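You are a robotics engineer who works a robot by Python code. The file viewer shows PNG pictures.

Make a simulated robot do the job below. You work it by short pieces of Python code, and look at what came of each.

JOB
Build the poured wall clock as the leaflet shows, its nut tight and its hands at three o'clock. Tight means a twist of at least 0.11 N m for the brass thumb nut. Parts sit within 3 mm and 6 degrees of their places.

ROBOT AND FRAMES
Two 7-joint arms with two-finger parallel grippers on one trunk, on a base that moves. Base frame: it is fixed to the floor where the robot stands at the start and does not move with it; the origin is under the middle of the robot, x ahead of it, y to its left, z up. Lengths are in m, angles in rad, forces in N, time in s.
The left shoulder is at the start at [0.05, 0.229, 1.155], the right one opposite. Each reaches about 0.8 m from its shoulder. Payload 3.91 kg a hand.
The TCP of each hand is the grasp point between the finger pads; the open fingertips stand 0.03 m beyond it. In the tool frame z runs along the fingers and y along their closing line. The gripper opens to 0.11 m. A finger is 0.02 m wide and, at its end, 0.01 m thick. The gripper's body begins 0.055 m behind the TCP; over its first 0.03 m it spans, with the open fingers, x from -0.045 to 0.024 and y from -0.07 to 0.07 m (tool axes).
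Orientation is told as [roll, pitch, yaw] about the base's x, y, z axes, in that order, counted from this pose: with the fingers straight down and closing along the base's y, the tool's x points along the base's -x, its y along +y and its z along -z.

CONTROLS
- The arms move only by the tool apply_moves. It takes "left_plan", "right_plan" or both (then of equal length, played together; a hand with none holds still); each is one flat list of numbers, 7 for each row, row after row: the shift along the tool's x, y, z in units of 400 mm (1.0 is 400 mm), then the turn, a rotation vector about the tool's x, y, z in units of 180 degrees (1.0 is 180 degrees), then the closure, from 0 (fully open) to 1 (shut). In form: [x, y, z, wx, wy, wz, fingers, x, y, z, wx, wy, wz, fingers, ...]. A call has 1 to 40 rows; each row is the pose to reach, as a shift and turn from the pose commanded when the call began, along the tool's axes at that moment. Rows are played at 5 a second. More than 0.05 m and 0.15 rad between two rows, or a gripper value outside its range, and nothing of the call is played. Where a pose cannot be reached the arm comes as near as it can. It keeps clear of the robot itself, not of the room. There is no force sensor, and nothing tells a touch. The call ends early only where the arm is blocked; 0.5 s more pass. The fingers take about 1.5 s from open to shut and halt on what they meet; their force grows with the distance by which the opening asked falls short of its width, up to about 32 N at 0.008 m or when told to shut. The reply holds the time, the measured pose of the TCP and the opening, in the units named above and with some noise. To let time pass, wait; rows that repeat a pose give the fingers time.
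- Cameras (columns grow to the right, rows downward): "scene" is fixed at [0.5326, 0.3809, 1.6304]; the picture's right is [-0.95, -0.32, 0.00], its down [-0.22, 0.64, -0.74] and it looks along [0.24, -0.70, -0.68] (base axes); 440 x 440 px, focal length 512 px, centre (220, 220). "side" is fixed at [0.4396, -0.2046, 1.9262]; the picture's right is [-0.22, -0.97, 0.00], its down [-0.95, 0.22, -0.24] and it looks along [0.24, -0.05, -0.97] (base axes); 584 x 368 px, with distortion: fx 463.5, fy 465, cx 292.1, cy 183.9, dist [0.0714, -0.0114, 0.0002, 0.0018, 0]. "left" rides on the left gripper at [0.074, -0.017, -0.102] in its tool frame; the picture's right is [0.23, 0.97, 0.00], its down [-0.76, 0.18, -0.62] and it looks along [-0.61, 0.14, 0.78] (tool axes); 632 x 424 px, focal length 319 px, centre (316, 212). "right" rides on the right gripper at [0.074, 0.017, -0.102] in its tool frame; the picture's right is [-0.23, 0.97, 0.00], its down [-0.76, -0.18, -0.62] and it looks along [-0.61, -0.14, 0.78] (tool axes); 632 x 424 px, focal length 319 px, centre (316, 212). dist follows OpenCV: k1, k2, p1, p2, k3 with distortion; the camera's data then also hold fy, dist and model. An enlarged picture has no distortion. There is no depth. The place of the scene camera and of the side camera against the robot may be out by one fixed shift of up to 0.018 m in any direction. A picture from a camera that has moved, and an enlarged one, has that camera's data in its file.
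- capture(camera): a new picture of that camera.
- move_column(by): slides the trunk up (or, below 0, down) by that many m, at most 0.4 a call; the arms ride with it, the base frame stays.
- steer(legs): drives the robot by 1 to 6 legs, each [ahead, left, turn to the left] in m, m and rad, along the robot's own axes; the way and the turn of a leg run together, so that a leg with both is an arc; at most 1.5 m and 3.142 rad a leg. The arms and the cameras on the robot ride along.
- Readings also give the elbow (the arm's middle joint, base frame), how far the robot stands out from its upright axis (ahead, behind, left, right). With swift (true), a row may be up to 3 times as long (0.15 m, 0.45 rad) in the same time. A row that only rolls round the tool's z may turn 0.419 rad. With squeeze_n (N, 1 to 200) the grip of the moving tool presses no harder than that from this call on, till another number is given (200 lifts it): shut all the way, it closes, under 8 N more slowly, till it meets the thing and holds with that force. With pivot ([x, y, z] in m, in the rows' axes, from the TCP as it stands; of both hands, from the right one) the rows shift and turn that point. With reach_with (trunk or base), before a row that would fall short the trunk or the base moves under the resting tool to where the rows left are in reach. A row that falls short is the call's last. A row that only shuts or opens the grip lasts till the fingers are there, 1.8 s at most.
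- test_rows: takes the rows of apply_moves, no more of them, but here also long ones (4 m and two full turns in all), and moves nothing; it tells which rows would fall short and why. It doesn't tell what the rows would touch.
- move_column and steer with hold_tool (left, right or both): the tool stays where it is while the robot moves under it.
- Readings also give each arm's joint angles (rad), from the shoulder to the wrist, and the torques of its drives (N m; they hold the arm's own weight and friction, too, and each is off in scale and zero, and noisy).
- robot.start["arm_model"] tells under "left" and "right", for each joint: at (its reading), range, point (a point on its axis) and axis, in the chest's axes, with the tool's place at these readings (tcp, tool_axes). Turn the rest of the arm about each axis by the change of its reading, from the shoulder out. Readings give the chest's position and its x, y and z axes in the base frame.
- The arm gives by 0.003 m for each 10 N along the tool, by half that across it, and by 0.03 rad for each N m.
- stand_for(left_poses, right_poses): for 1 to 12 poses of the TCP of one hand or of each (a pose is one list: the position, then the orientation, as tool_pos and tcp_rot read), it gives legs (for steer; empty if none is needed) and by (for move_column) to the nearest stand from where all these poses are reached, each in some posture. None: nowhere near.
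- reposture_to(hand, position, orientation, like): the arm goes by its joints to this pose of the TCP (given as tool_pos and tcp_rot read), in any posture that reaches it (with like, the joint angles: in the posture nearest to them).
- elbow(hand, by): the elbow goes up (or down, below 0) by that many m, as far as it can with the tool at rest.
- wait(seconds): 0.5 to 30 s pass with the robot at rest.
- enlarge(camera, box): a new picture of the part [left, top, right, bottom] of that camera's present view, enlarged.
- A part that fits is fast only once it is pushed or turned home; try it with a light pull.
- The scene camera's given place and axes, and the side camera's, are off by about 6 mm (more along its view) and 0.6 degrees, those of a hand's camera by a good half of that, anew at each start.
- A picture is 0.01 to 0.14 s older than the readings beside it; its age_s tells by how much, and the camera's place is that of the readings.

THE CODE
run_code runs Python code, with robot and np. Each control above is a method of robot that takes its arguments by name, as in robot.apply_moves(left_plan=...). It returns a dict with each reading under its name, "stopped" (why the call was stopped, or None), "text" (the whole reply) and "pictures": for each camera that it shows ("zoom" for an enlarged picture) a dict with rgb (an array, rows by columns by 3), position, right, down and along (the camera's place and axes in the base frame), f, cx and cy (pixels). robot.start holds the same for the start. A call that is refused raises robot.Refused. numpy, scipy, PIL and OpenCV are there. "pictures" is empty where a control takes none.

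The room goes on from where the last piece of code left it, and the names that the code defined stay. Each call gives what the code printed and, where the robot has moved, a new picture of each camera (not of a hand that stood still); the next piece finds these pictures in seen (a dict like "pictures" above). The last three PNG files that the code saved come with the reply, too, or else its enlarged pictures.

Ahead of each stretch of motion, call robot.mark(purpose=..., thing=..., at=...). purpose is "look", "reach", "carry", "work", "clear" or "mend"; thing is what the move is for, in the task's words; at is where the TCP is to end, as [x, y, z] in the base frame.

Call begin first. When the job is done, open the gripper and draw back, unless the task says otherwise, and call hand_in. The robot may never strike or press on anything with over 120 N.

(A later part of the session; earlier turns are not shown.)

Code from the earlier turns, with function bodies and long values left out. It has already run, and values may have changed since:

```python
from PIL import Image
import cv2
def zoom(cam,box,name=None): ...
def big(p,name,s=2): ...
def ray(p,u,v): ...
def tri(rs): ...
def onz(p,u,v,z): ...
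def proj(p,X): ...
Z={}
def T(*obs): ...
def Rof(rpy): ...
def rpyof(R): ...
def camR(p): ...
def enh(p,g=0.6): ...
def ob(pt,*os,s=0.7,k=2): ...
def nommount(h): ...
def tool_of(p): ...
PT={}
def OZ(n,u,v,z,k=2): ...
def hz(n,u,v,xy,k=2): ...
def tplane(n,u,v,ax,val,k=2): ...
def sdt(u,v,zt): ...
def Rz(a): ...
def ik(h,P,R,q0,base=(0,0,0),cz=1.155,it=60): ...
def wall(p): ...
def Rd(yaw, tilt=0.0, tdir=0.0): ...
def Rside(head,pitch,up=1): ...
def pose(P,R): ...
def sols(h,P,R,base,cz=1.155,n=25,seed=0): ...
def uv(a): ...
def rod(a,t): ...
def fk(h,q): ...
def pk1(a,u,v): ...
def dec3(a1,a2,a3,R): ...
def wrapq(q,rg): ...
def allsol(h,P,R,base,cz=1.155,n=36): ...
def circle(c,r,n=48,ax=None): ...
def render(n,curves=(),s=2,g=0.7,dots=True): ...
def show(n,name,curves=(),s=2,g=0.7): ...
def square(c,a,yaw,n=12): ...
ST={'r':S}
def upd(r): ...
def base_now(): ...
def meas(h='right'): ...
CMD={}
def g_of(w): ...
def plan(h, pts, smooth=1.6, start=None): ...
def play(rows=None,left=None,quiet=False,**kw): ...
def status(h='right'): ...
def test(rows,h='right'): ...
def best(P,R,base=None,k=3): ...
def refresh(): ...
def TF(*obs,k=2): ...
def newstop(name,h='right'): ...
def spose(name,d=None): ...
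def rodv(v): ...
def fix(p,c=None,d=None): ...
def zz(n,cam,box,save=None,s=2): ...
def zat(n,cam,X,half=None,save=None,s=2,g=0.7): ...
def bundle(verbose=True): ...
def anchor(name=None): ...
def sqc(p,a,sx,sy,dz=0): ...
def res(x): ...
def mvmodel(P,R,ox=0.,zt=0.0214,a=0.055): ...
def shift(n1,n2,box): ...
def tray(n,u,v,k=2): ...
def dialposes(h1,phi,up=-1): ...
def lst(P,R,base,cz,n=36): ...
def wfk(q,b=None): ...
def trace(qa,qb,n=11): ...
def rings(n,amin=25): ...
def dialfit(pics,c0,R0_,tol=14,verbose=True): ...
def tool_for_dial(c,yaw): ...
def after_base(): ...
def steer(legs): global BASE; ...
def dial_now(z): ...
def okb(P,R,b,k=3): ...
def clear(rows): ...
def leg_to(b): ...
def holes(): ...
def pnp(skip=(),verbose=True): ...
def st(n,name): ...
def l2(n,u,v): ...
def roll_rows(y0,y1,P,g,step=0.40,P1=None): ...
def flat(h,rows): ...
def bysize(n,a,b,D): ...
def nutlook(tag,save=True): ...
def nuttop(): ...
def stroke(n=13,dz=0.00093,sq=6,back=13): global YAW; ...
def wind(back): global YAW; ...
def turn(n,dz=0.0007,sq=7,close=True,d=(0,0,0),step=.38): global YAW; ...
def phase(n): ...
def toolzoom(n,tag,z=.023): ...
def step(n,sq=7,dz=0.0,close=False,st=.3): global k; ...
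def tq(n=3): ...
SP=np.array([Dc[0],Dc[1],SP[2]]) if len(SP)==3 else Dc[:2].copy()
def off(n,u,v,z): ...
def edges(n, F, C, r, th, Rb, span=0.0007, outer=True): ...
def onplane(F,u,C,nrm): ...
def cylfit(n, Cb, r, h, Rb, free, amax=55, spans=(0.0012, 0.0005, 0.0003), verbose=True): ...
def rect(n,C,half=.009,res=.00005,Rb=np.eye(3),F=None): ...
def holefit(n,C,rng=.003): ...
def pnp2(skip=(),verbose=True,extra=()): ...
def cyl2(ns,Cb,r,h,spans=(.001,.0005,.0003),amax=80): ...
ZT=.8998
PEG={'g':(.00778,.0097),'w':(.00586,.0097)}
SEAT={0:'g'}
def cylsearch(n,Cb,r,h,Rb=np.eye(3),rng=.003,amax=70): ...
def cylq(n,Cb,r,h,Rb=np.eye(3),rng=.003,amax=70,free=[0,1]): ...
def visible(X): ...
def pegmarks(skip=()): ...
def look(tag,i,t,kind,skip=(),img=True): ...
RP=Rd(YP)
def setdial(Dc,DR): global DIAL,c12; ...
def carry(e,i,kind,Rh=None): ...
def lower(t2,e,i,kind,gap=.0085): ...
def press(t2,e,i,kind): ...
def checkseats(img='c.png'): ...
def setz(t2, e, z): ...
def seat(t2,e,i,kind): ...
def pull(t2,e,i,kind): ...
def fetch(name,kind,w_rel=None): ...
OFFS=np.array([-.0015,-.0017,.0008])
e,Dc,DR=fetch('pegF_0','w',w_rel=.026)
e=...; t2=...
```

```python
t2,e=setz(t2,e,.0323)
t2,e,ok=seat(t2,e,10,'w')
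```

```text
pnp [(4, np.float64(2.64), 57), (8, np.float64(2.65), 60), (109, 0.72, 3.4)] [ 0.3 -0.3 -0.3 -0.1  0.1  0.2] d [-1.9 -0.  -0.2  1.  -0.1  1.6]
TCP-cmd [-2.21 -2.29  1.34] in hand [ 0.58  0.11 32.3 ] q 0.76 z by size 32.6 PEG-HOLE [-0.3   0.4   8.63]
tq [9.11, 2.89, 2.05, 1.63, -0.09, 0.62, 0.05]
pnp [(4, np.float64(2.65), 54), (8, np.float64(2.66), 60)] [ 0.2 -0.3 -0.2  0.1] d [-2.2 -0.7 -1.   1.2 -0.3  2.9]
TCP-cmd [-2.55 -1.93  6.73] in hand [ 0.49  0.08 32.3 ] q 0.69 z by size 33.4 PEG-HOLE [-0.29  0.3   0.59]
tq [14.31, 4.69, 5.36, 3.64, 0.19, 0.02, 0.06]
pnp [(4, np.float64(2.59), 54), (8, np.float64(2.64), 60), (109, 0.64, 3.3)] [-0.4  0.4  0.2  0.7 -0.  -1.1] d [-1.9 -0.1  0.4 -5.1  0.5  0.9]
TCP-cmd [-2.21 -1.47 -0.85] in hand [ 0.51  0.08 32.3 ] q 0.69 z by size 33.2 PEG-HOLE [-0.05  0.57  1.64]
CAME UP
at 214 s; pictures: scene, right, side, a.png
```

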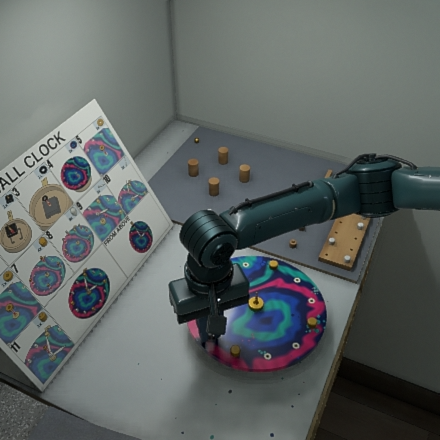

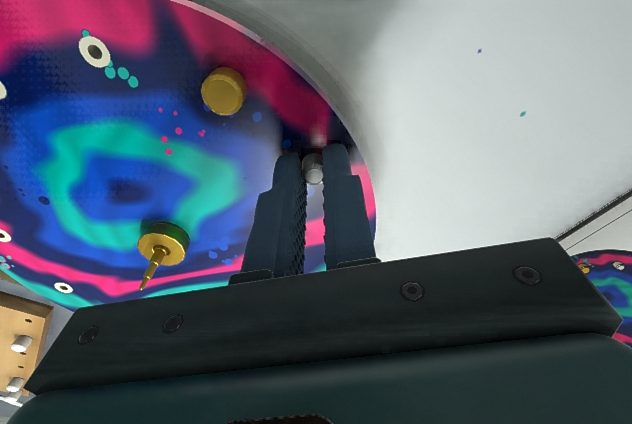

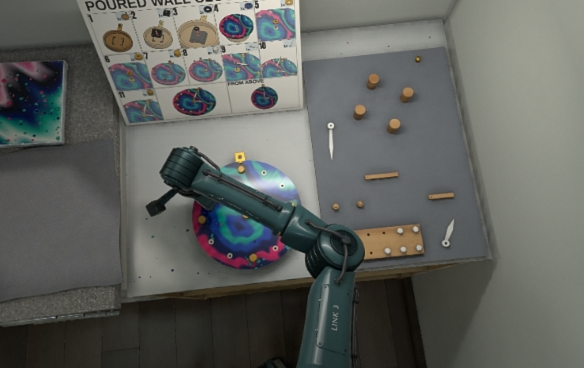

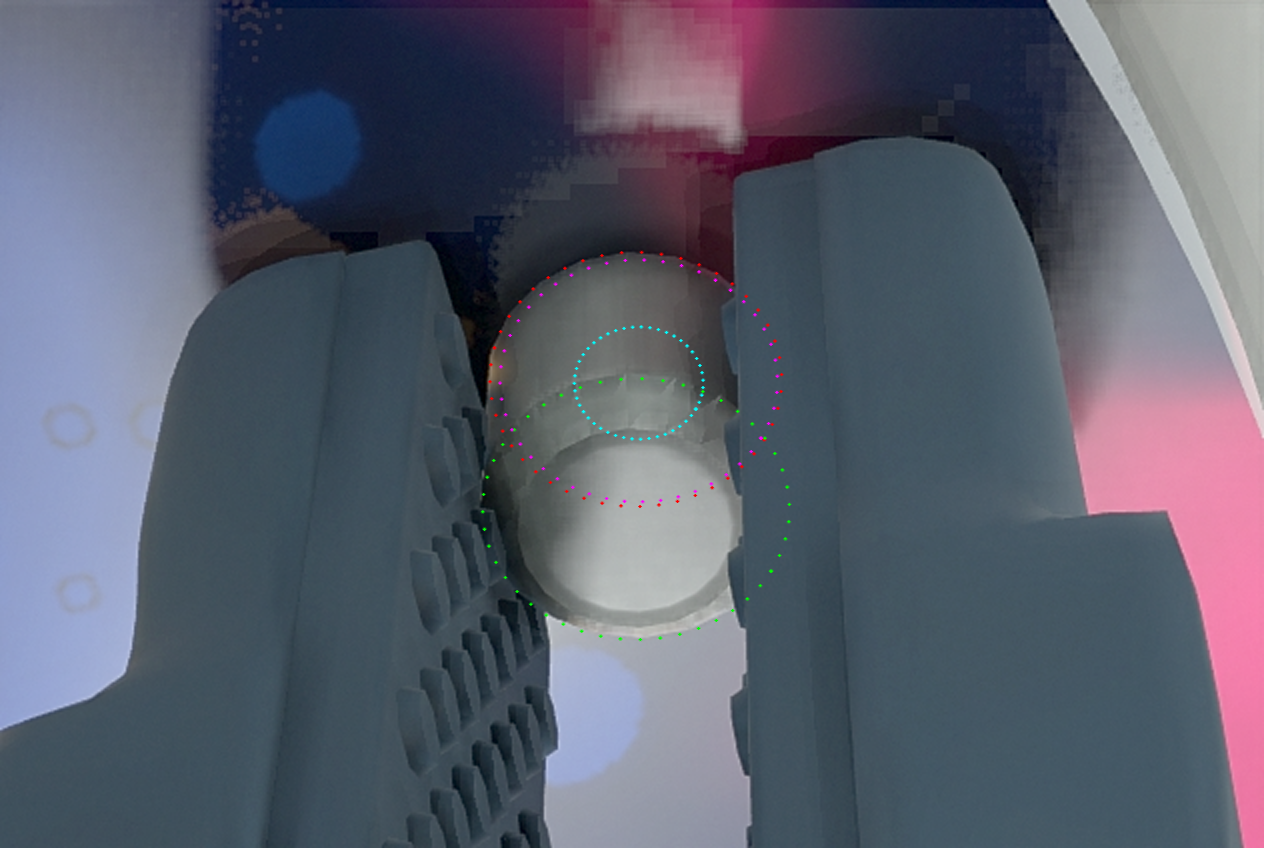

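```python
old=np.array(Image.open('a.png'));show('rq','b.png');new=np.array(Image.open('b.png'))
def spot(a,box):
    l,t_,r_,b_=box;s=a[t_:b_,l:r_].astype(float);m=s[...,2]-s[...,0];m=np.clip((m-np.percentile(m,30))/(m.max()-np.percentile(m,30)),0,1)>.6;yy,xx=np.nonzero(m);return xx.mean()+l,yy.mean()+t_,m.sum()
print(spot(old,(230,70,390,220)),spot(new,(230,70,390,220)))
P,R=spose(ST['stop']);X=OZ('rq',308,145,.9208);print('px per mm of lift',(proj(fix(Z['rq']),X-[0,0,.001])-proj(fix(Z['rq']),X))*2)
```

```text
(np.float64(306.37743378884994), np.float64(144.34006530414803), np.int64(8269)) (np.float64(306.2774875470781), np.float64(143.2394605758717), np.int64(8231))
px per mm of lift [  1.8219 -11.9597]
at 214 s; pictures: b.png
```

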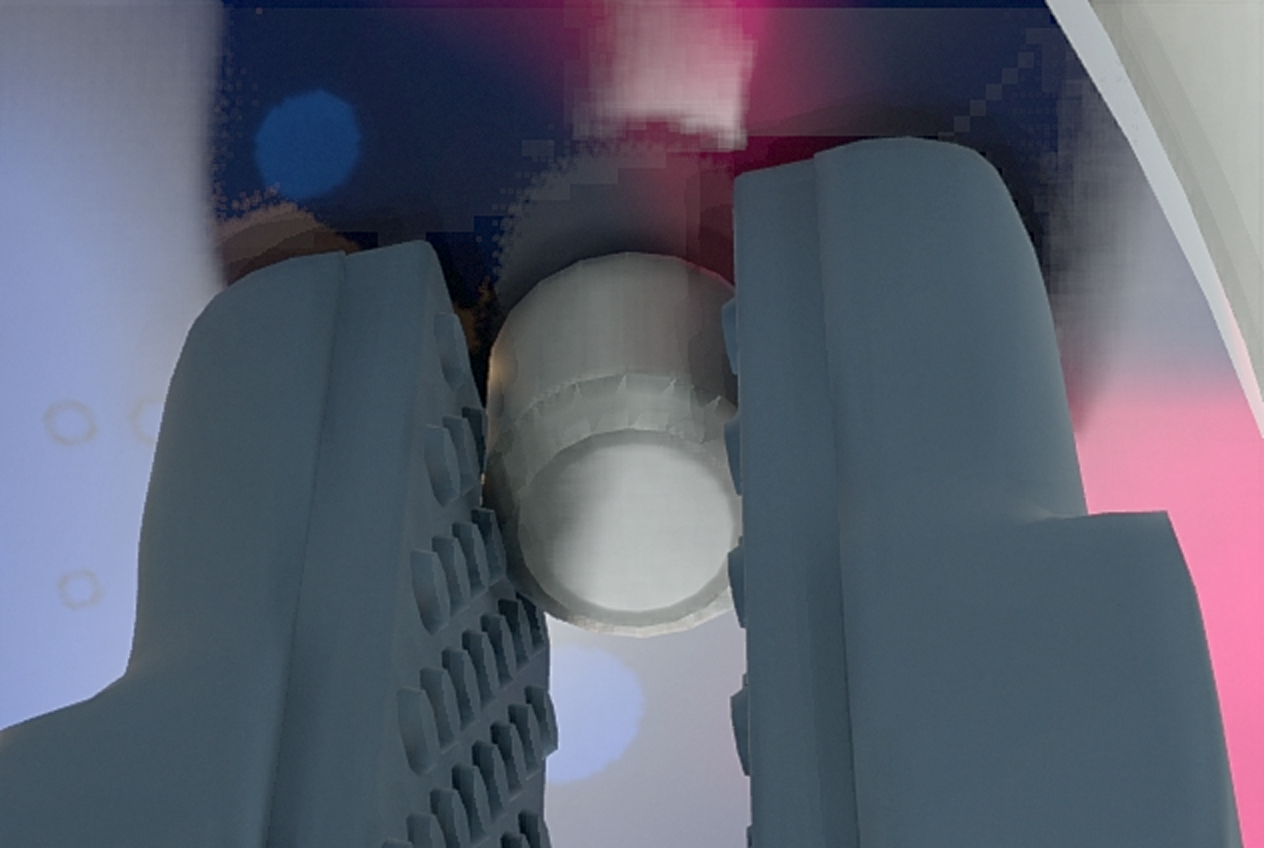

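```python
SEAT[10]='w'
def drift(a,b):
    def ch(x):
        x=x.astype(np.float32);c=np.dstack([x[...,0]-x[...,2],x[...,1]-(x[...,0]+x[...,2])/2]);return cv2.GaussianBlur(c,(0,0),1.5)-cv2.GaussianBlur(c,(0,0),10)
    A,B=ch(a),ch(b);m=np.ones(A.shape[:2],bool);m[50:,45:610]=False;m[:14]=m[-14:]=False;m[:,:8]=m[:,-8:]=False;m[14:105,8:330]=True
    E=np.array([[np.minimum(np.abs(np.roll(B,(-dy,-dx),(0,1))-A),8)[m].mean() for dx in range(-7,8)] for dy in range(-13,14)]);j,i=np.unravel_index(E.argmin(),E.shape)
    return (13-j)/6.,i-7,round(float(E.min()/np.median(E)),2)
def pull(t2,e,i,kind):
    P0,R0_,_=CMD['right'];P,R=spose(ST['stop']);dz=(P-P0)[2]+.0016;a=Z['rq']['rgb'].copy()
    play([(P0+[0,0,dz*s_],R0_,1.0) for s_ in (.5,1.)],quiet=True);print('tq',ST['r']['right_joint torques'])
    newstop('d%d'%i);P,R=spose(ST['stop']);zat('rq','right',P+R@[0,0,.030],half=53);d=drift(a,Z['rq']['rgb']);print('rise against the dial mm',d);return d[0]
def seat(t2,e,i,kind):
    t2,e=lower(t2,e,i,kind)
    if np.hypot(*e[:2])>.0008: print('NOT CENTRED');return t2,e,False
    t2,e=press(t2,e,i,kind)
    if e[2]>.0012: print('NOT HOME');return t2,e,False
    ok=pull(t2,e,i,kind)<.4
    if ok: SEAT[i]=kind
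    print('fast' if ok else 'CAME UP');return t2,e,ok
def tzest(kind):
    return None
_look=look
def look(tag,i,t,kind,skip=(),img=True):
    newstop(tag);P,R=pnp2(tuple(skip)+tuple(SEAT),extra=pegmarks());zat('rq','right',P+R@[0,0,.030],half=53);r,hh=PEG[kind];Ru=R@np.diag([1,-1,-1])
    C,q,sc=cylq('rq',P+R@t,r,hh,Ru,rng=.002,amax=50);t2=R.T@(C-P);e=C-holes()[i]
    C2,_,_=cylq('rq',C,r,hh,Ru,rng=.0003,amax=50,free=[0,1,2]);look.zs=(R.T@(C2-P))[2];look.q=q
    print('TCP-cmd',np.round((P-CMD['right'][0])*1e3,2),'in hand',np.round(t2*1e3,2),'q',round(q,2),'z by size',round(look.zs*1e3,1),'PEG-HOLE',np.round(e*1e3,2))
    if img: show('rq','a.png',[circle(C,r),circle(C+[0,0,hh],r),circle(holes()[i],.0026),circle(holes()[i],.0056)])
    return t2,e
def onepeg(name,i):
    global t2,e
    e,Dc,DR=fetch(name,'w');setdial(Dc,DR);checkseats('b.png')
    if not(np.hypot(*e)<.003 and fetch.q>.5): print('PEG NOT AS EXPECTED');return False
    t2,e=carry(e,i,'w');z=float(np.clip(.6*look.zs+.4*.0323,.0312,.0334));t2,e=setz(t2,e,z)
    if np.hypot(*e[:2])>.003 or look.q<.45: print('CHECK');return False
    t2,e,ok=seat(t2,e,i,'w');return ok
TZ=.0323;OFFS=np.array([-.0017,-.002,.001])
onepeg('pegF_1',11)
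```

```text
t 217.7 P [ 0.5512 -0.3621  0.9531] err mm [-0.9 -0.8  1.1] rot err [-0.001 -0.003 -0.001] w 0.0233 
  q [0.379, 1.902, -1.044, 1.972, 1.637, -0.867, 1.424] elbow [ 0.3437 -0.464   1.3379] wall 0.184 cz 1.2535 
  tq [2.08, 11.02, 3.48, -0.37, 0.08, -0.06, 0.07]
peg - TCP [-0.27 -0.9 ] peg - PT [ 0.62 -0.09] q 0.97 3.2 TCP-cmd [-0.6 -1.   1.4]
dial [ 0.6454 -0.147   0.9211] normal [0.001  0.0009 1.    ] yaw -3.27 n {'sdD': 6, 'scD': 6} rms 0.25
off mm [ 0.18 -0.02]
grip 0.0104 z 0.9317
t 222.8 P [ 0.7327 -0.1023  0.9692] err mm [-1.7 -1.3  1.1] rot err [-0.004 -0.003 -0.001] w 0.0104 
  q [0.906, 0.764, -0.782, 1.351, 1.047, -1.726, 1.632] elbow [ 0.5052 -0.2945  1.122 ] wall 0.371 cz 1.2541 
  tq [12.22, 5.18, 4.19, 3.39, 0.12, 0.05, 0.1]
pnp [(2, np.float64(2.61), 59), (4, np.float64(2.63), 60), (11, np.float64(2.63), 49), (103, 0.65, 3.5), (110, 0.86, 3.6)] [ 0.3 -0.7 -0.8  0.7 -0.2 -0.2  0.3 -0.2  0.3  0.3] d [-1.2 -0.5 -0.1  0.1  1.9 -1.8]
TCP-cmd [-2.49 -1.57  0.61] in hand [-0.11 -0.02 32.3 ] q 0.9 z by size 32.2 PEG-HOLE [-0.69  0.22 15.61]
pnp [(1, np.float64(2.73), 38), (2, np.float64(2.64), 59), (110, 0.85, 3.6)] [-0.6 -0.4  0.4  0.2  0.1  0.1] d [-1.3 -0.3 -0.6  0.2  0.  -0.4]
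TCP-cmd [-1.73 -2.52  0.66] in hand [-0.05 -0.   32.23] q 0.84 z by size 32.0 PEG-HOLE [ 0.78 -0.97  8.55]
NOT CENTRED
at 224 s; pictures: scene, right, side, c.png, b.png, a.png
```

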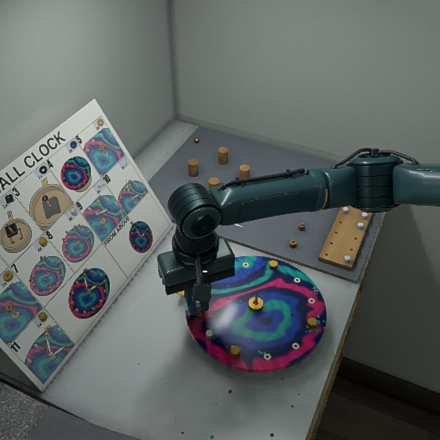

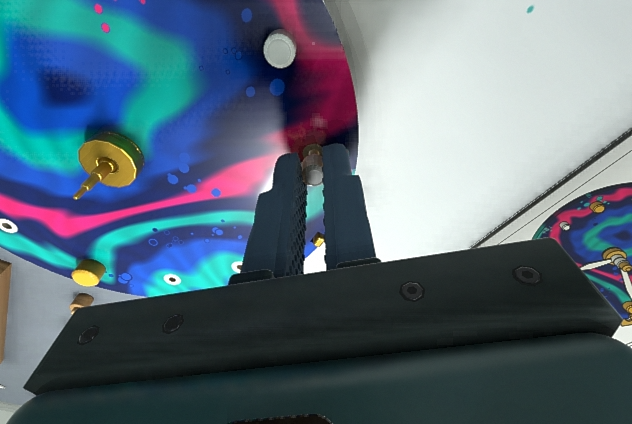

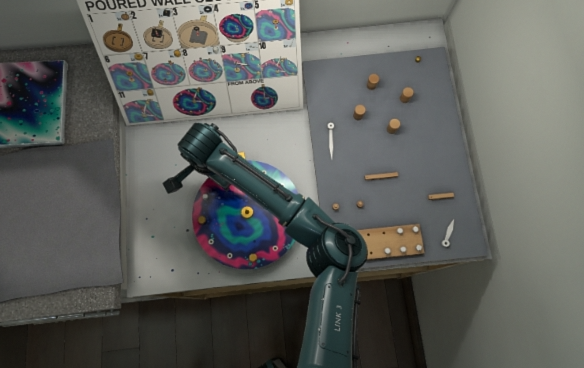

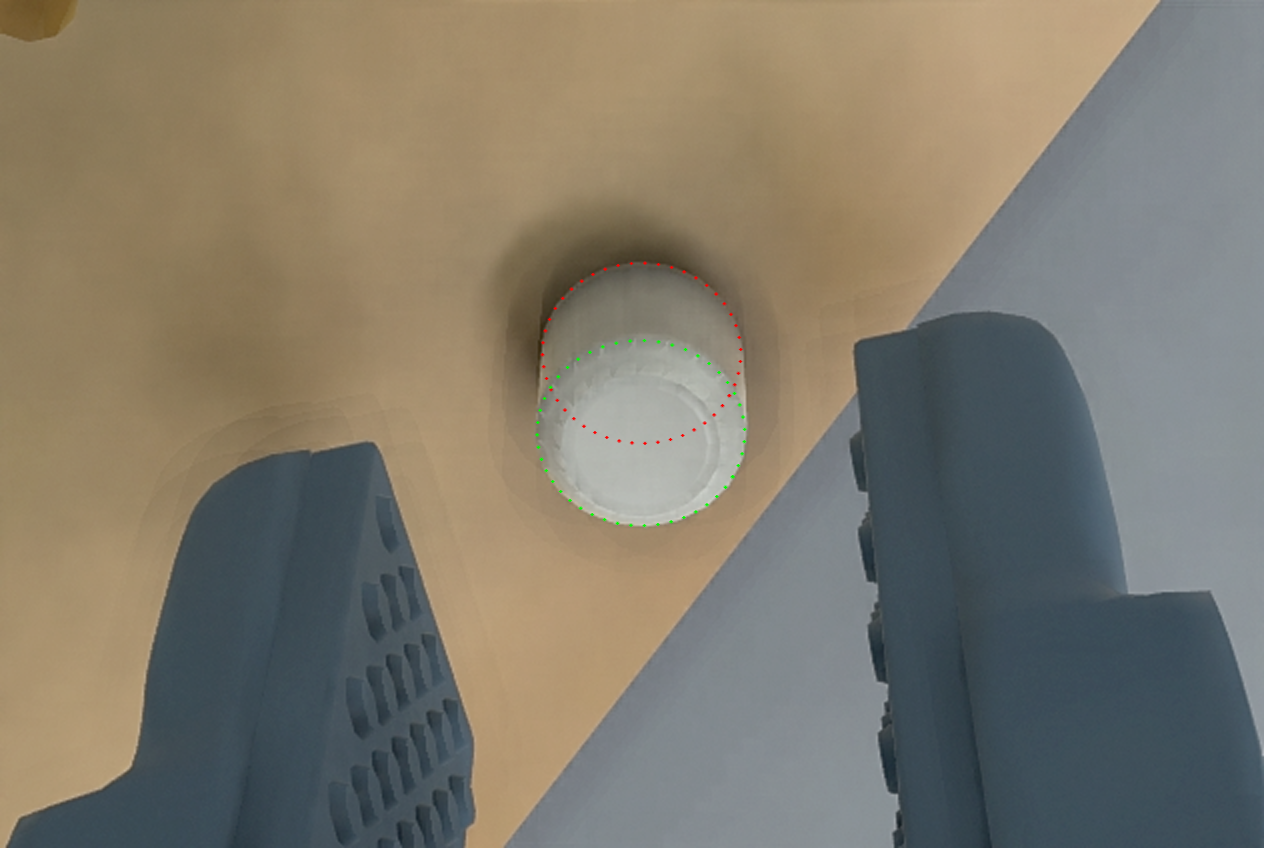

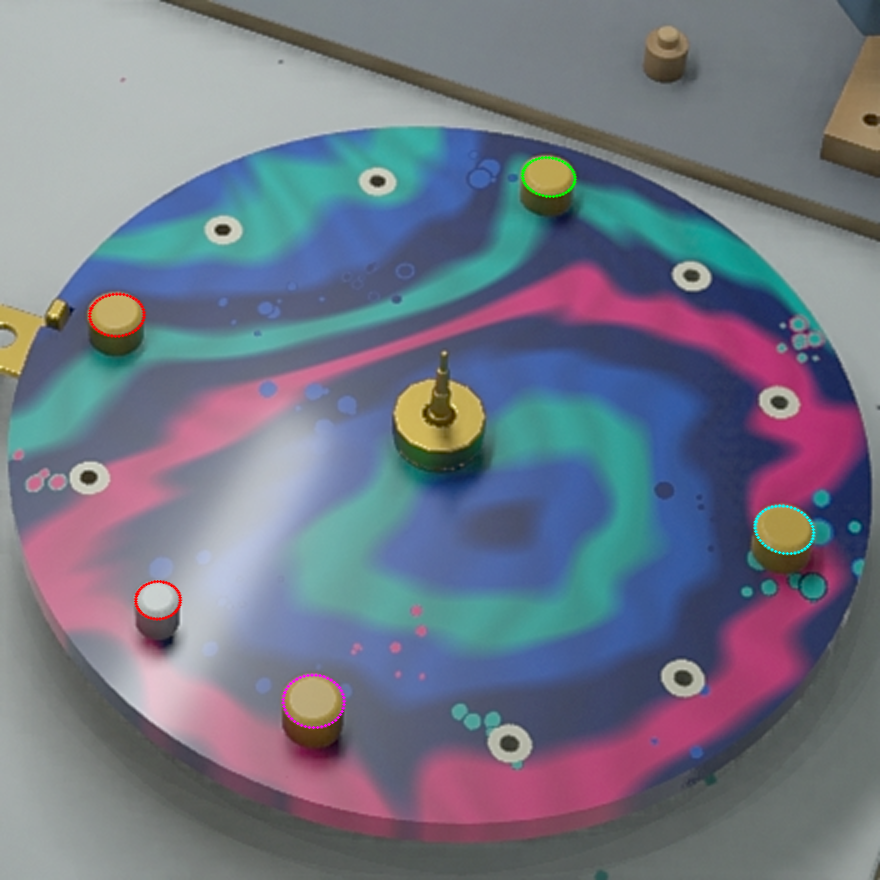

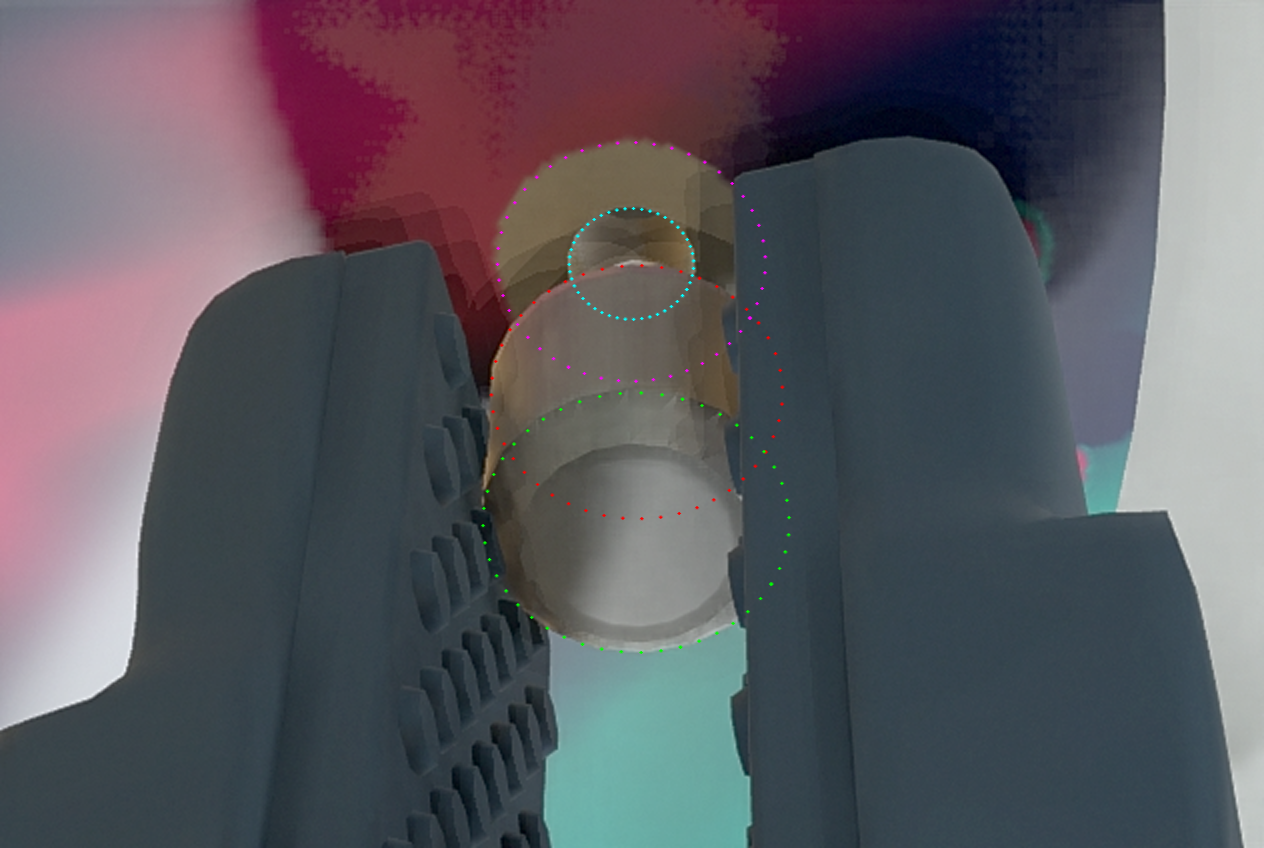

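```python
def nudge(t2,e,i,kind,dz=.0007):
    P0,R0_,_=CMD['right'];play([(P0+[-e[0],-e[1],-dz],R0_,1.0)],quiet=True);return look('n%d'%i,i,t2,kind,skip=(i,))
def finish(t2,e,i,kind):
    for it in range(2):
        if np.hypot(*e[:2])>.0007: t2,e=nudge(t2,e,i,kind)
    if np.hypot(*e[:2])>.0008: print('NOT CENTRED');return t2,e,False
    t2,e=press(t2,e,i,kind)
    if e[2]>.0012: print('NOT HOME');return t2,e,False
    ok=pull(t2,e,i,kind)<.4
    if ok: SEAT[i]=kind
    print('fast' if ok else 'CAME UP');return t2,e,ok
def seat(t2,e,i,kind):
    t2,e=lower(t2,e,i,kind,gap=.0088);return finish(t2,e,i,kind)
t2,e,ok=finish(t2,e,11,'w');show('rq','b.png')
```

```text
pnp [(1, np.float64(2.65), 42), (103, 0.66, 3.5), (110, 0.83, 3.5)] [-0.1 -0.6 -0.2  0.6  0.1  0.1] d [-1.  -0.9  0.4 -0.5  0.7 -1.4]
TCP-cmd [-1.17 -2.57  1.37] in hand [-0.05 -0.01 32.23] q 0.79 z by size 31.9 PEG-HOLE [ 0.57 -0.05  8.56]
tq [8.51, 3.2, 2.14, 2.04, 0.14, 0.49, 0.04]
pnp [(110, 0.82, 3.5)] [-0.  0.] d [-1.  -0.7  0.  -0.   0.   0.2]
TCP-cmd [-1.21 -2.48  6.27] in hand [-0.1  -0.01 32.23] q 0.94 z by size 32.7 PEG-HOLE [0.06 0.13 0.1 ]
tq [14.15, 4.09, 4.66, 4.04, 0.39, -0.12, 0.1]
rise against the dial mm (np.float64(0.0), np.int64(0), 0.47)
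fast
at 226 s; pictures: scene, right, side, a.png, b.png
```

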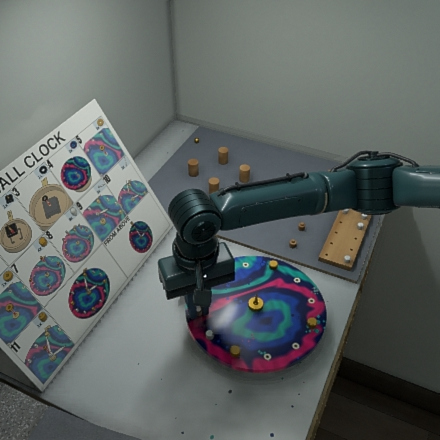

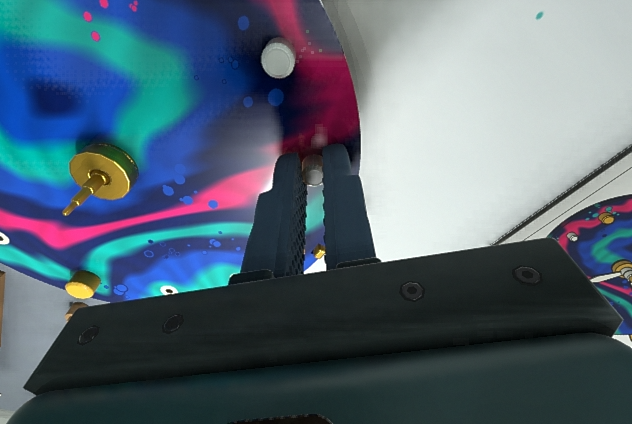

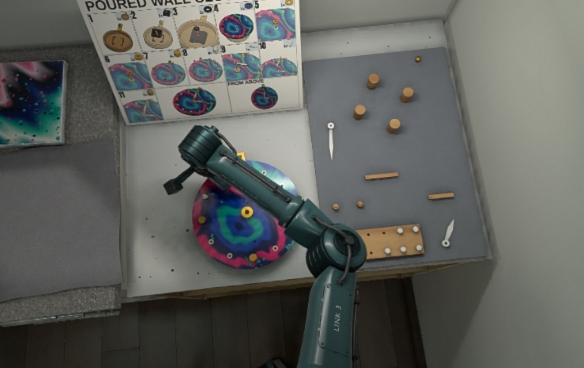

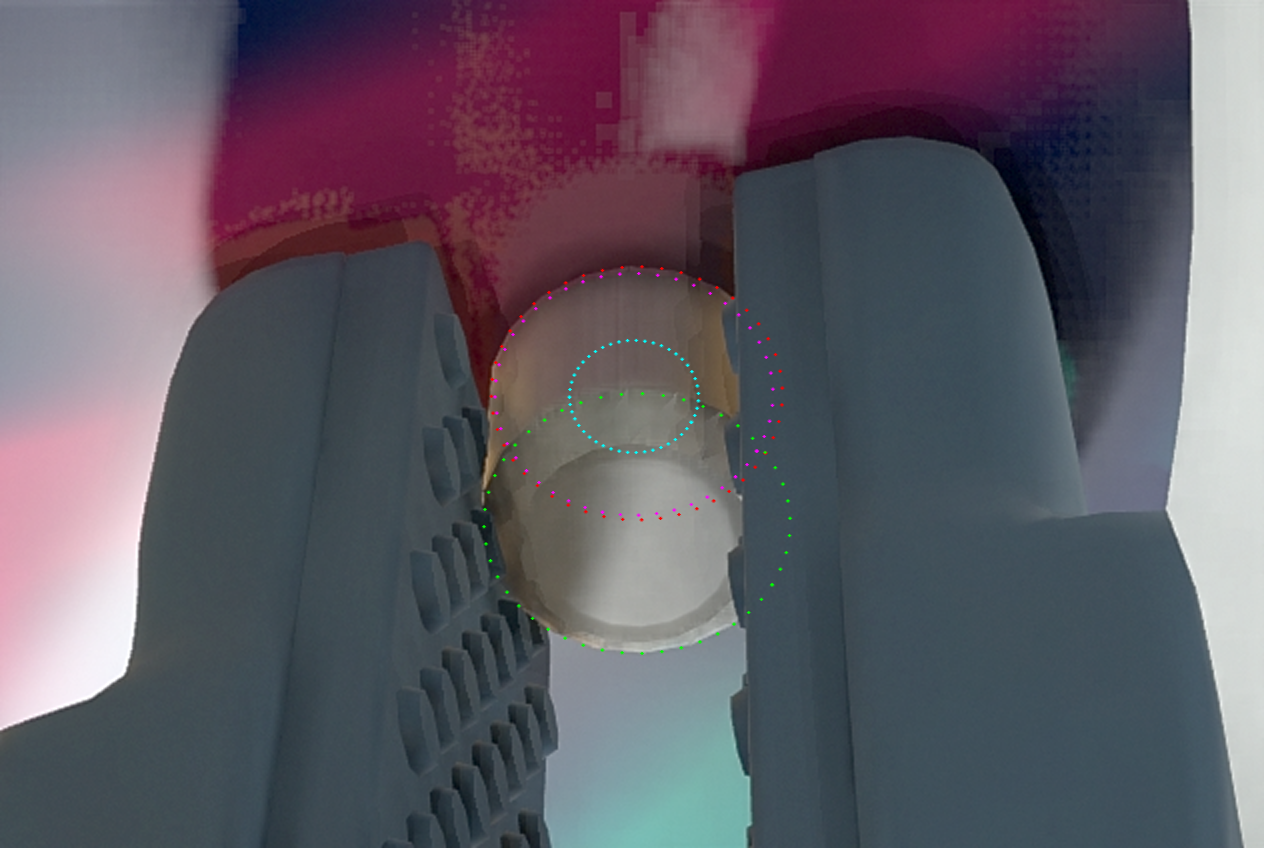

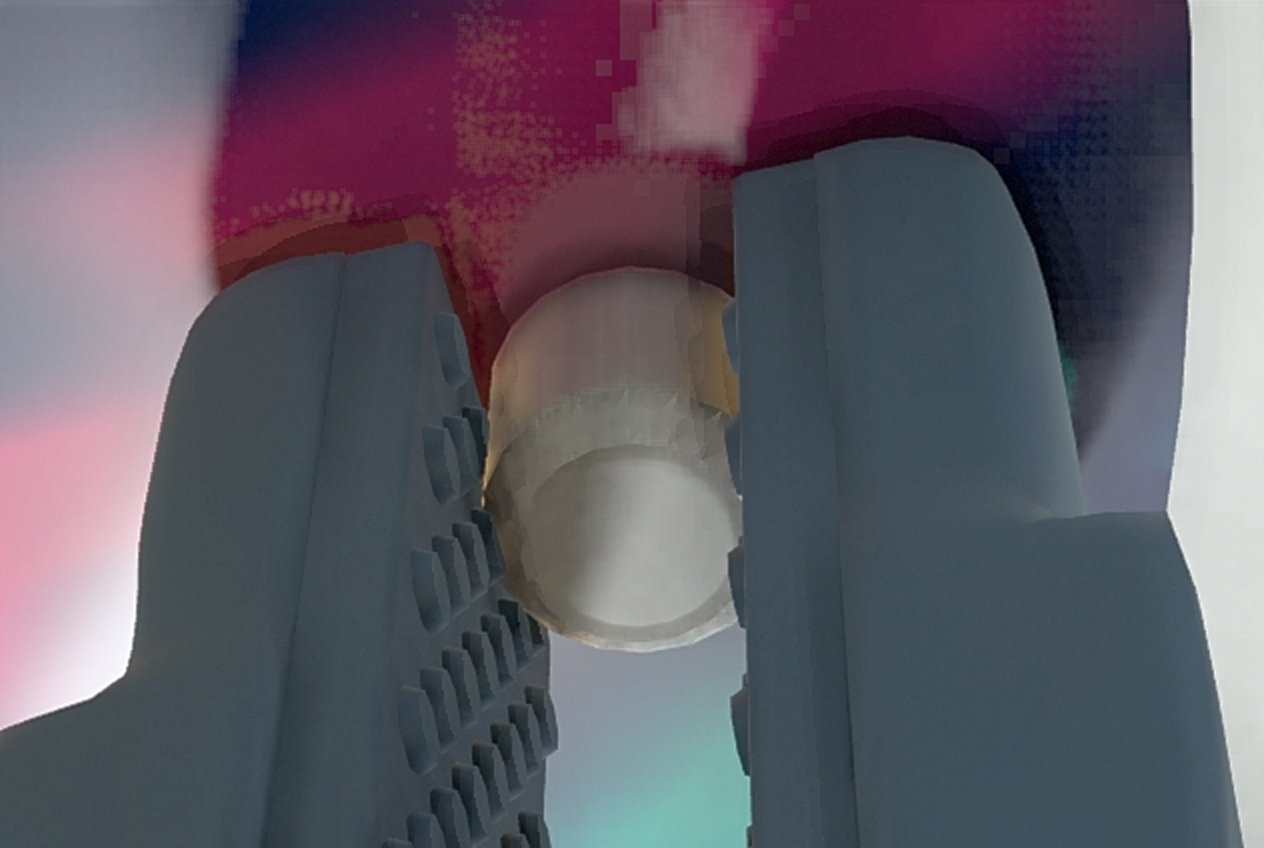

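```python
def pegmarks(skip=()):
    M=[];H=holes()
    for i,kd in SEAT.items():
        r,hh=PEG[kd];mid=np.array([0,0,hh/2])
        if i in skip or not visible(H[i]+mid): continue
        n='_p%d'%i;zat(n,'right',H[i]+mid,half=53);C,q,sc=cylq(n,H[i],r,hh)
        if q>.5 and sc>2.4: M.append((n,H[i]+mid,proj(fix(Z[n]),C+mid),100+i,q*1e-3,round(sc,1)))
    return M
onepeg('pegN_0',8)
```

```text
t 230.2 P [ 0.5143 -0.3237  0.9533] err mm [-1.8 -0.3  1.3] rot err [-0.008 -0.001 -0.003] w 0.0232 
  q [0.333, 1.943, -1.028, 2.164, 1.506, -0.829, 1.646] elbow [ 0.3438 -0.4582  1.3493] wall 0.189 cz 1.2542 
  tq [2.09, 10.26, 2.96, 0.3, 0.11, 0.03, 0.08]
peg - TCP [ 0.31 -1.4 ] peg - PT [0.04 0.43] q 0.91 3.0 TCP-cmd [-1.8  0.   1.8]
dial [ 0.6452 -0.1466  0.9211] normal [0.0013 0.0012 1.    ] yaw -2.95 n {'sdD': 6, 'scD': 6} rms 0.27
off mm [-0.19  0.41]
grip 0.0105 z 0.9325
t 235.2 P [ 0.6002 -0.0571  0.9706] err mm [-2.2  0.5  2.5] rot err [-0.006 -0.    -0.003] w 0.0105 
  q [0.764, 0.866, -0.848, 1.902, 1.117, -1.77, 2.082] elbow [ 0.4789 -0.3291  1.1109] wall 0.334 cz 1.2547 
  tq [9.37, 4.97, 4.17, 2.56, 0.06, 0.08, 0.01]
pnp [(5, np.float64(2.63), 58), (7, np.float64(2.64), 60), (8, np.float64(2.64), 53), (106, 0.79, 3.5), (110, 0.87, 3.1)] [ 0.  -0.8 -0.1  0.1  0.3  0.2 -0.2  0.5 -0.1 -0.3] d [-0.2 -1.  -0.4  0.4  0.4 -0.3]
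TCP-cmd [-1.59 -1.36  1.75] in hand [ 0.39  0.01 32.3 ] q 0.82 z by size 32.4 PEG-HOLE [-0.13  0.78 16.75]
pnp [(5, np.float64(2.64), 58), (7, np.float64(2.65), 60), (106, 0.69, 3.5), (110, 0.79, 3.0)] [ 0.  -0.8  0.1  0.1 -0.1  0.6 -0.  -0.2] d [-0.6 -0.7 -0.6  0.4  0.3  1.5]
TCP-cmd [-1.59 -1.4   1.24] in hand [ 0.8  -0.42 32.37] q 0.53 z by size 33.1 PEG-HOLE [-0.62  0.04  8.29]
tq [6.28, 4.35, 1.99, 0.67, -0.5, 0.29, 0.04]
pnp [(7, np.float64(2.63), 60), (106, 0.73, 3.5)] [-0.2 -0.2  0.1  0.2] d [-1.5 -1.   0.1 -0.1  0.1  1.3]
TCP-cmd [-2.23 -1.47  5.94] in hand [ 0.34 -0.   32.37] q 0.93 z by size 32.5 PEG-HOLE [ 0.04 -0.09 -0.1 ]
tq [10.83, 4.92, 5.35, 3.16, -0.01, 0.06, 0.06]
rise against the dial mm (np.float64(0.0), np.int64(0), 0.56)
fast
at 238 s; pictures: scene, right, side, c.png, b.png, a.png
```

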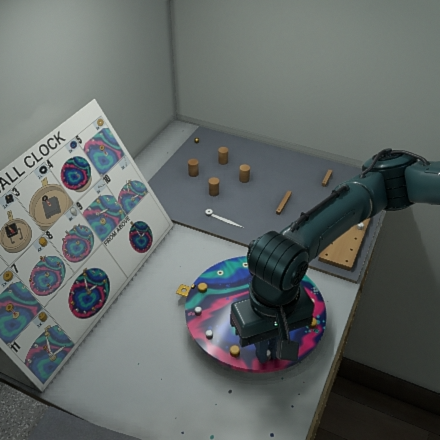

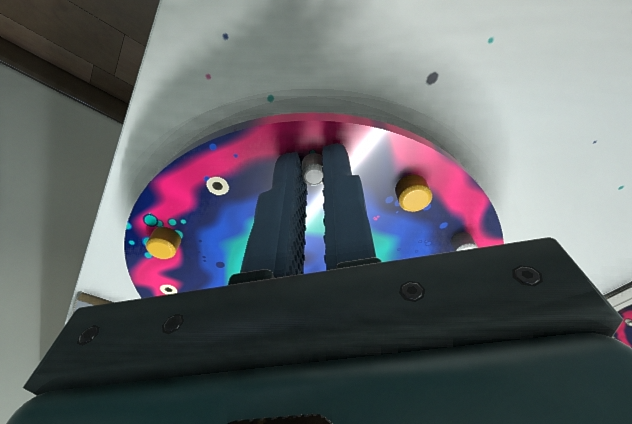

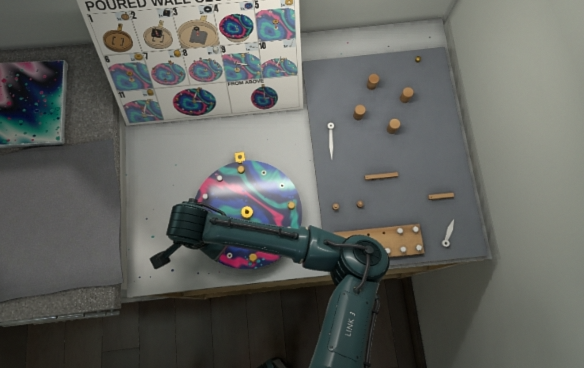

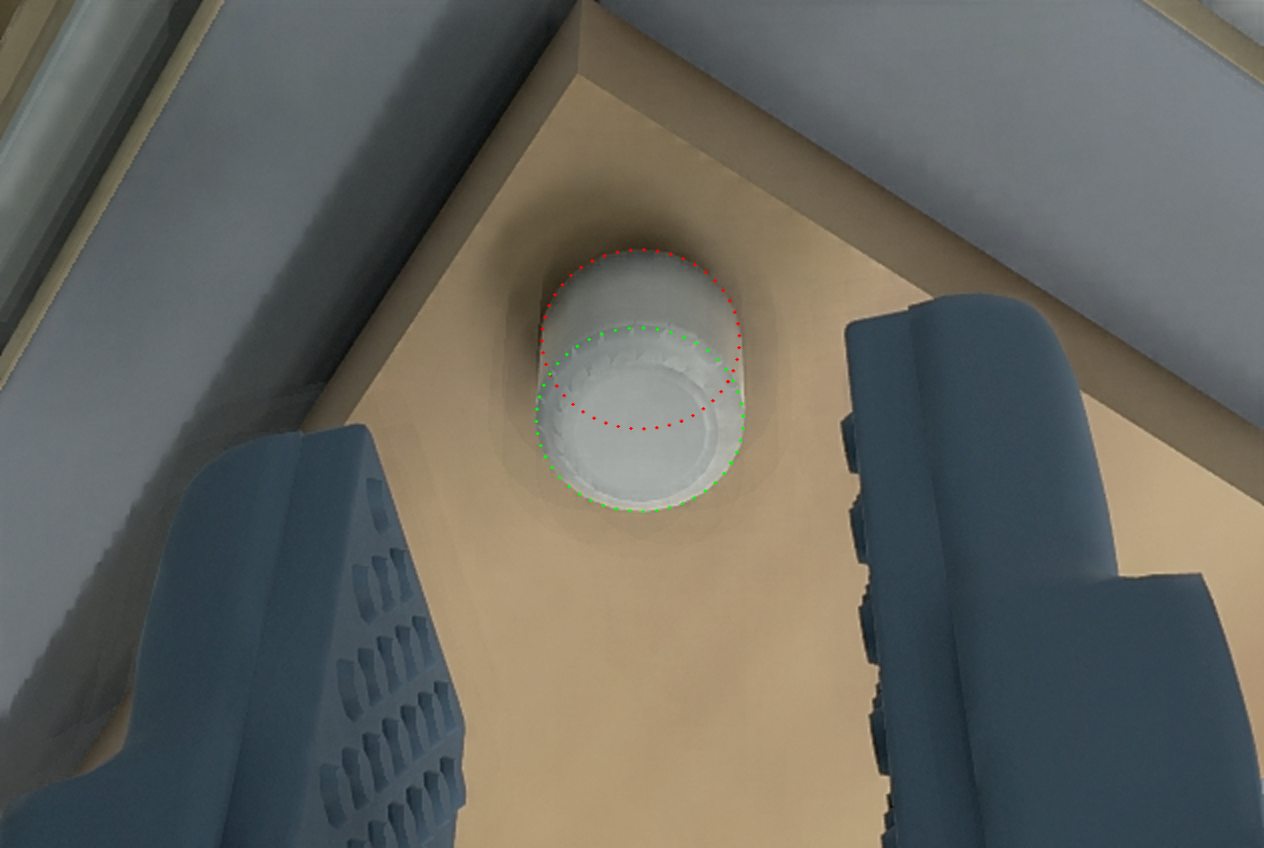

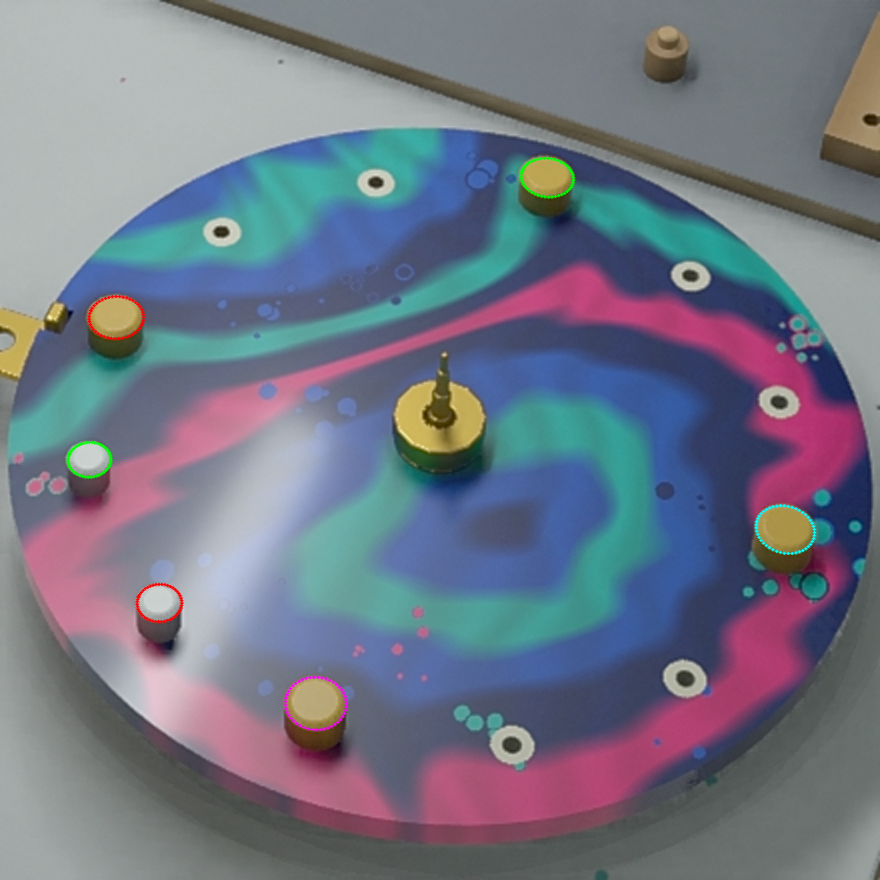

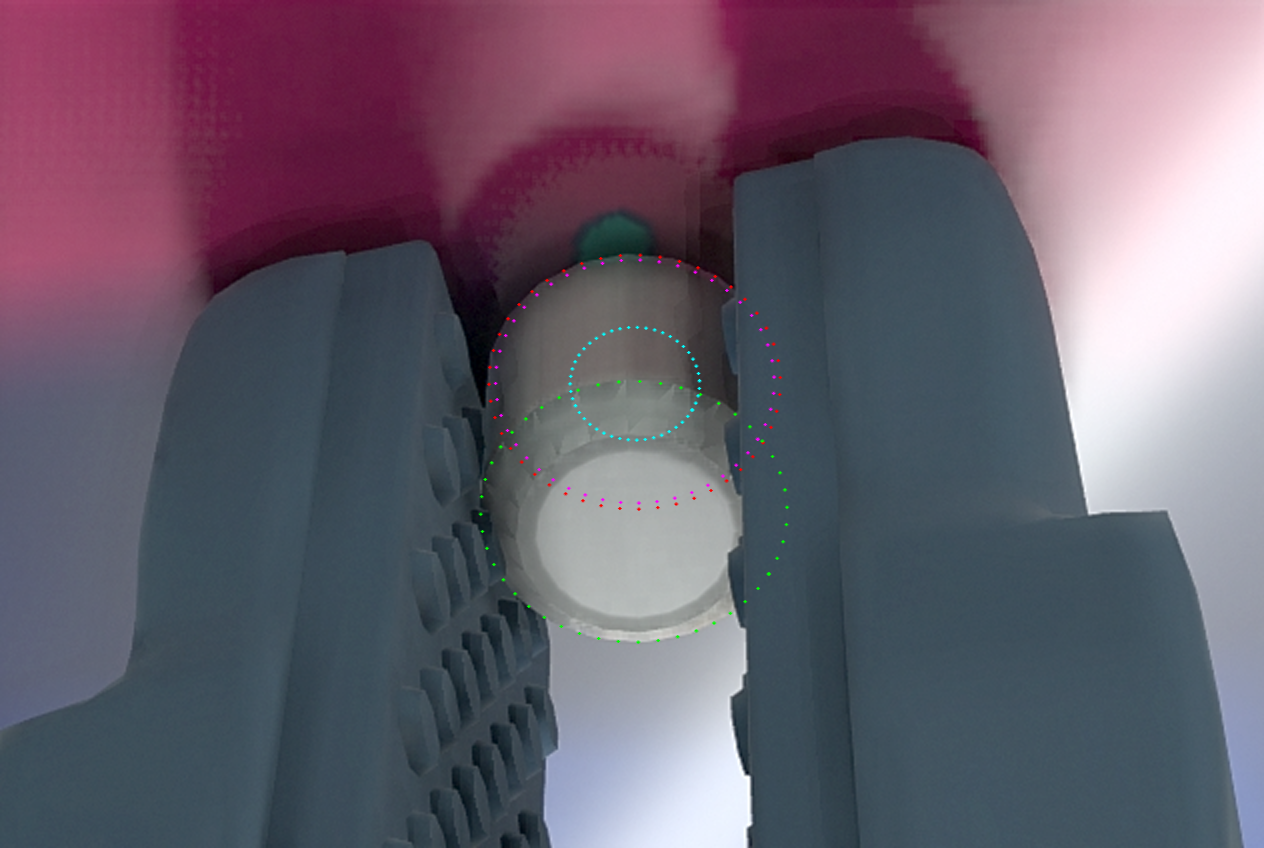

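```python
def look(tag,i,t,kind,skip=(),img=True):
    newstop(tag);P,R=pnp2(tuple(skip)+tuple(SEAT),extra=pegmarks());zat('rq','right',P+R@[0,0,.030],half=53);r,hh=PEG[kind];Ru=R@np.diag([1,-1,-1])
    C,q,sc=cylq('rq',P+R@t,r,hh,Ru,rng=.002,amax=50)
    if tag[0]!='a' and q<.72 and np.linalg.norm(C-P-R@t)>.0002: print('kept');C=P+R@t
    t2=R.T@(C-P);e=C-holes()[i]
    C2,_,_=cylq('rq',C,r,hh,Ru,rng=.0003,amax=50,free=[0,1,2]);look.zs=(R.T@(C2-P))[2];look.q=q
    print('TCP-cmd',np.round((P-CMD['right'][0])*1e3,2),'in hand',np.round(t2*1e3,2),'q',round(q,2),'z by size',round(look.zs*1e3,1),'PEG-HOLE',np.round(e*1e3,2))
    if img: show('rq','a.png',[circle(C,r),circle(C+[0,0,hh],r),circle(holes()[i],.0026),circle(holes()[i],.0056)])
    return t2,e
import os
OFFS=np.array([-.0016,-.0015,.0013])
onepeg('pegN_3',7)
for f_ in ('c.png',): os.remove(f_)
```

```text
t 242.3 P [ 0.5003 -0.4254  0.954 ] err mm [-4.2 -0.3  2. ] rot err [-0.005 -0.002 -0.001] w 0.0233 
  q [0.454, 2.063, -1.316, 1.976, 1.773, -0.693, 1.168] elbow [ 0.3081 -0.4604  1.3705] wall 0.183 cz 1.2539 
  tq [-0.06, 11.51, 2.46, -0.49, 0.06, 0.06, 0.11]
peg - TCP [ 2.06 -0.74] peg - PT [0.37 0.6 ] q 0.86 3.1 TCP-cmd [-3.1 -0.   2.1]
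dial [ 0.6458 -0.1467  0.921 ] normal [0.0017 0.0015 1.    ] yaw -3.37 n {'sdD': 5, 'scD': 5} rms 0.25
off mm [ 0.65 -0.1 ]
grip 0.0104 z 0.9327
t 247.3 P [ 0.5636 -0.0933  0.9701] err mm [-2.2 -1.9  2.3] rot err [-0.006 -0.    -0.001] w 0.0104 
  q [0.613, 0.988, -0.754, 2.077, 1.131, -1.752, 2.119] elbow [ 0.453  -0.3679  1.1151] wall 0.292 cz 1.2554 
  tq [7.46, 5.98, 3.95, 2.44, 0.05, 0.08, 0.01]
pnp [(5, np.float64(2.83), 30), (7, np.float64(2.66), 47), (109, 0.63, 3.1), (110, 0.64, 3.0), (108, 0.6, 3.2)] [-0.3 -0.1 -0.1  0.8  0.5  1.  -1.  -1.6  0.5 -0.7] d [-0.3  0.4 -1.2 -0.   3.5 -4.8]
TCP-cmd [-1.5  -1.03  1.05] in hand [ 0.81  0.03 32.3 ] q 0.87 z by size 32.2 PEG-HOLE [-0.5   0.94 15.75]
pnp [(5, np.float64(2.82), 38), (109, 0.55, 3.1), (110, 0.72, 3.0), (108, 0.86, 3.3)] [-0.5 -0.1  0.1 -0.2 -0.3 -0.9  0.6  1.2] d [-0.1 -0.6 -0.5 -0.   2.1 -3.2]
TCP-cmd [-1.63 -1.16  1.11] in hand [ 0.83  0.02 32.26] q 0.88 z by size 32.3 PEG-HOLE [-0.12 -0.17  8.86]
tq [3.25, 5.31, 0.94, 0.29, -0.39, 0.13, 0.02]
pnp [(109, 0.82, 3.2), (108, 0.95, 3.2)] [-0.2  0.   0.2 -0. ] d [-0.1 -1.1 -0.2 -0.1  0.1 -1. ]
TCP-cmd [-1.46 -1.41  5.12] in hand [ 0.75  0.05 32.26] q 0.71 z by size 33.3 PEG-HOLE [ 0.44 -0.14 -0.8 ]
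tq [8.28, 5.78, 4.43, 3.16, 0.18, -0.13, 0.06]
rise against the dial mm (np.float64(0.0), np.int64(0), 0.4)
fast
at 250 s; pictures: scene, right, side, b.png, a.png
```

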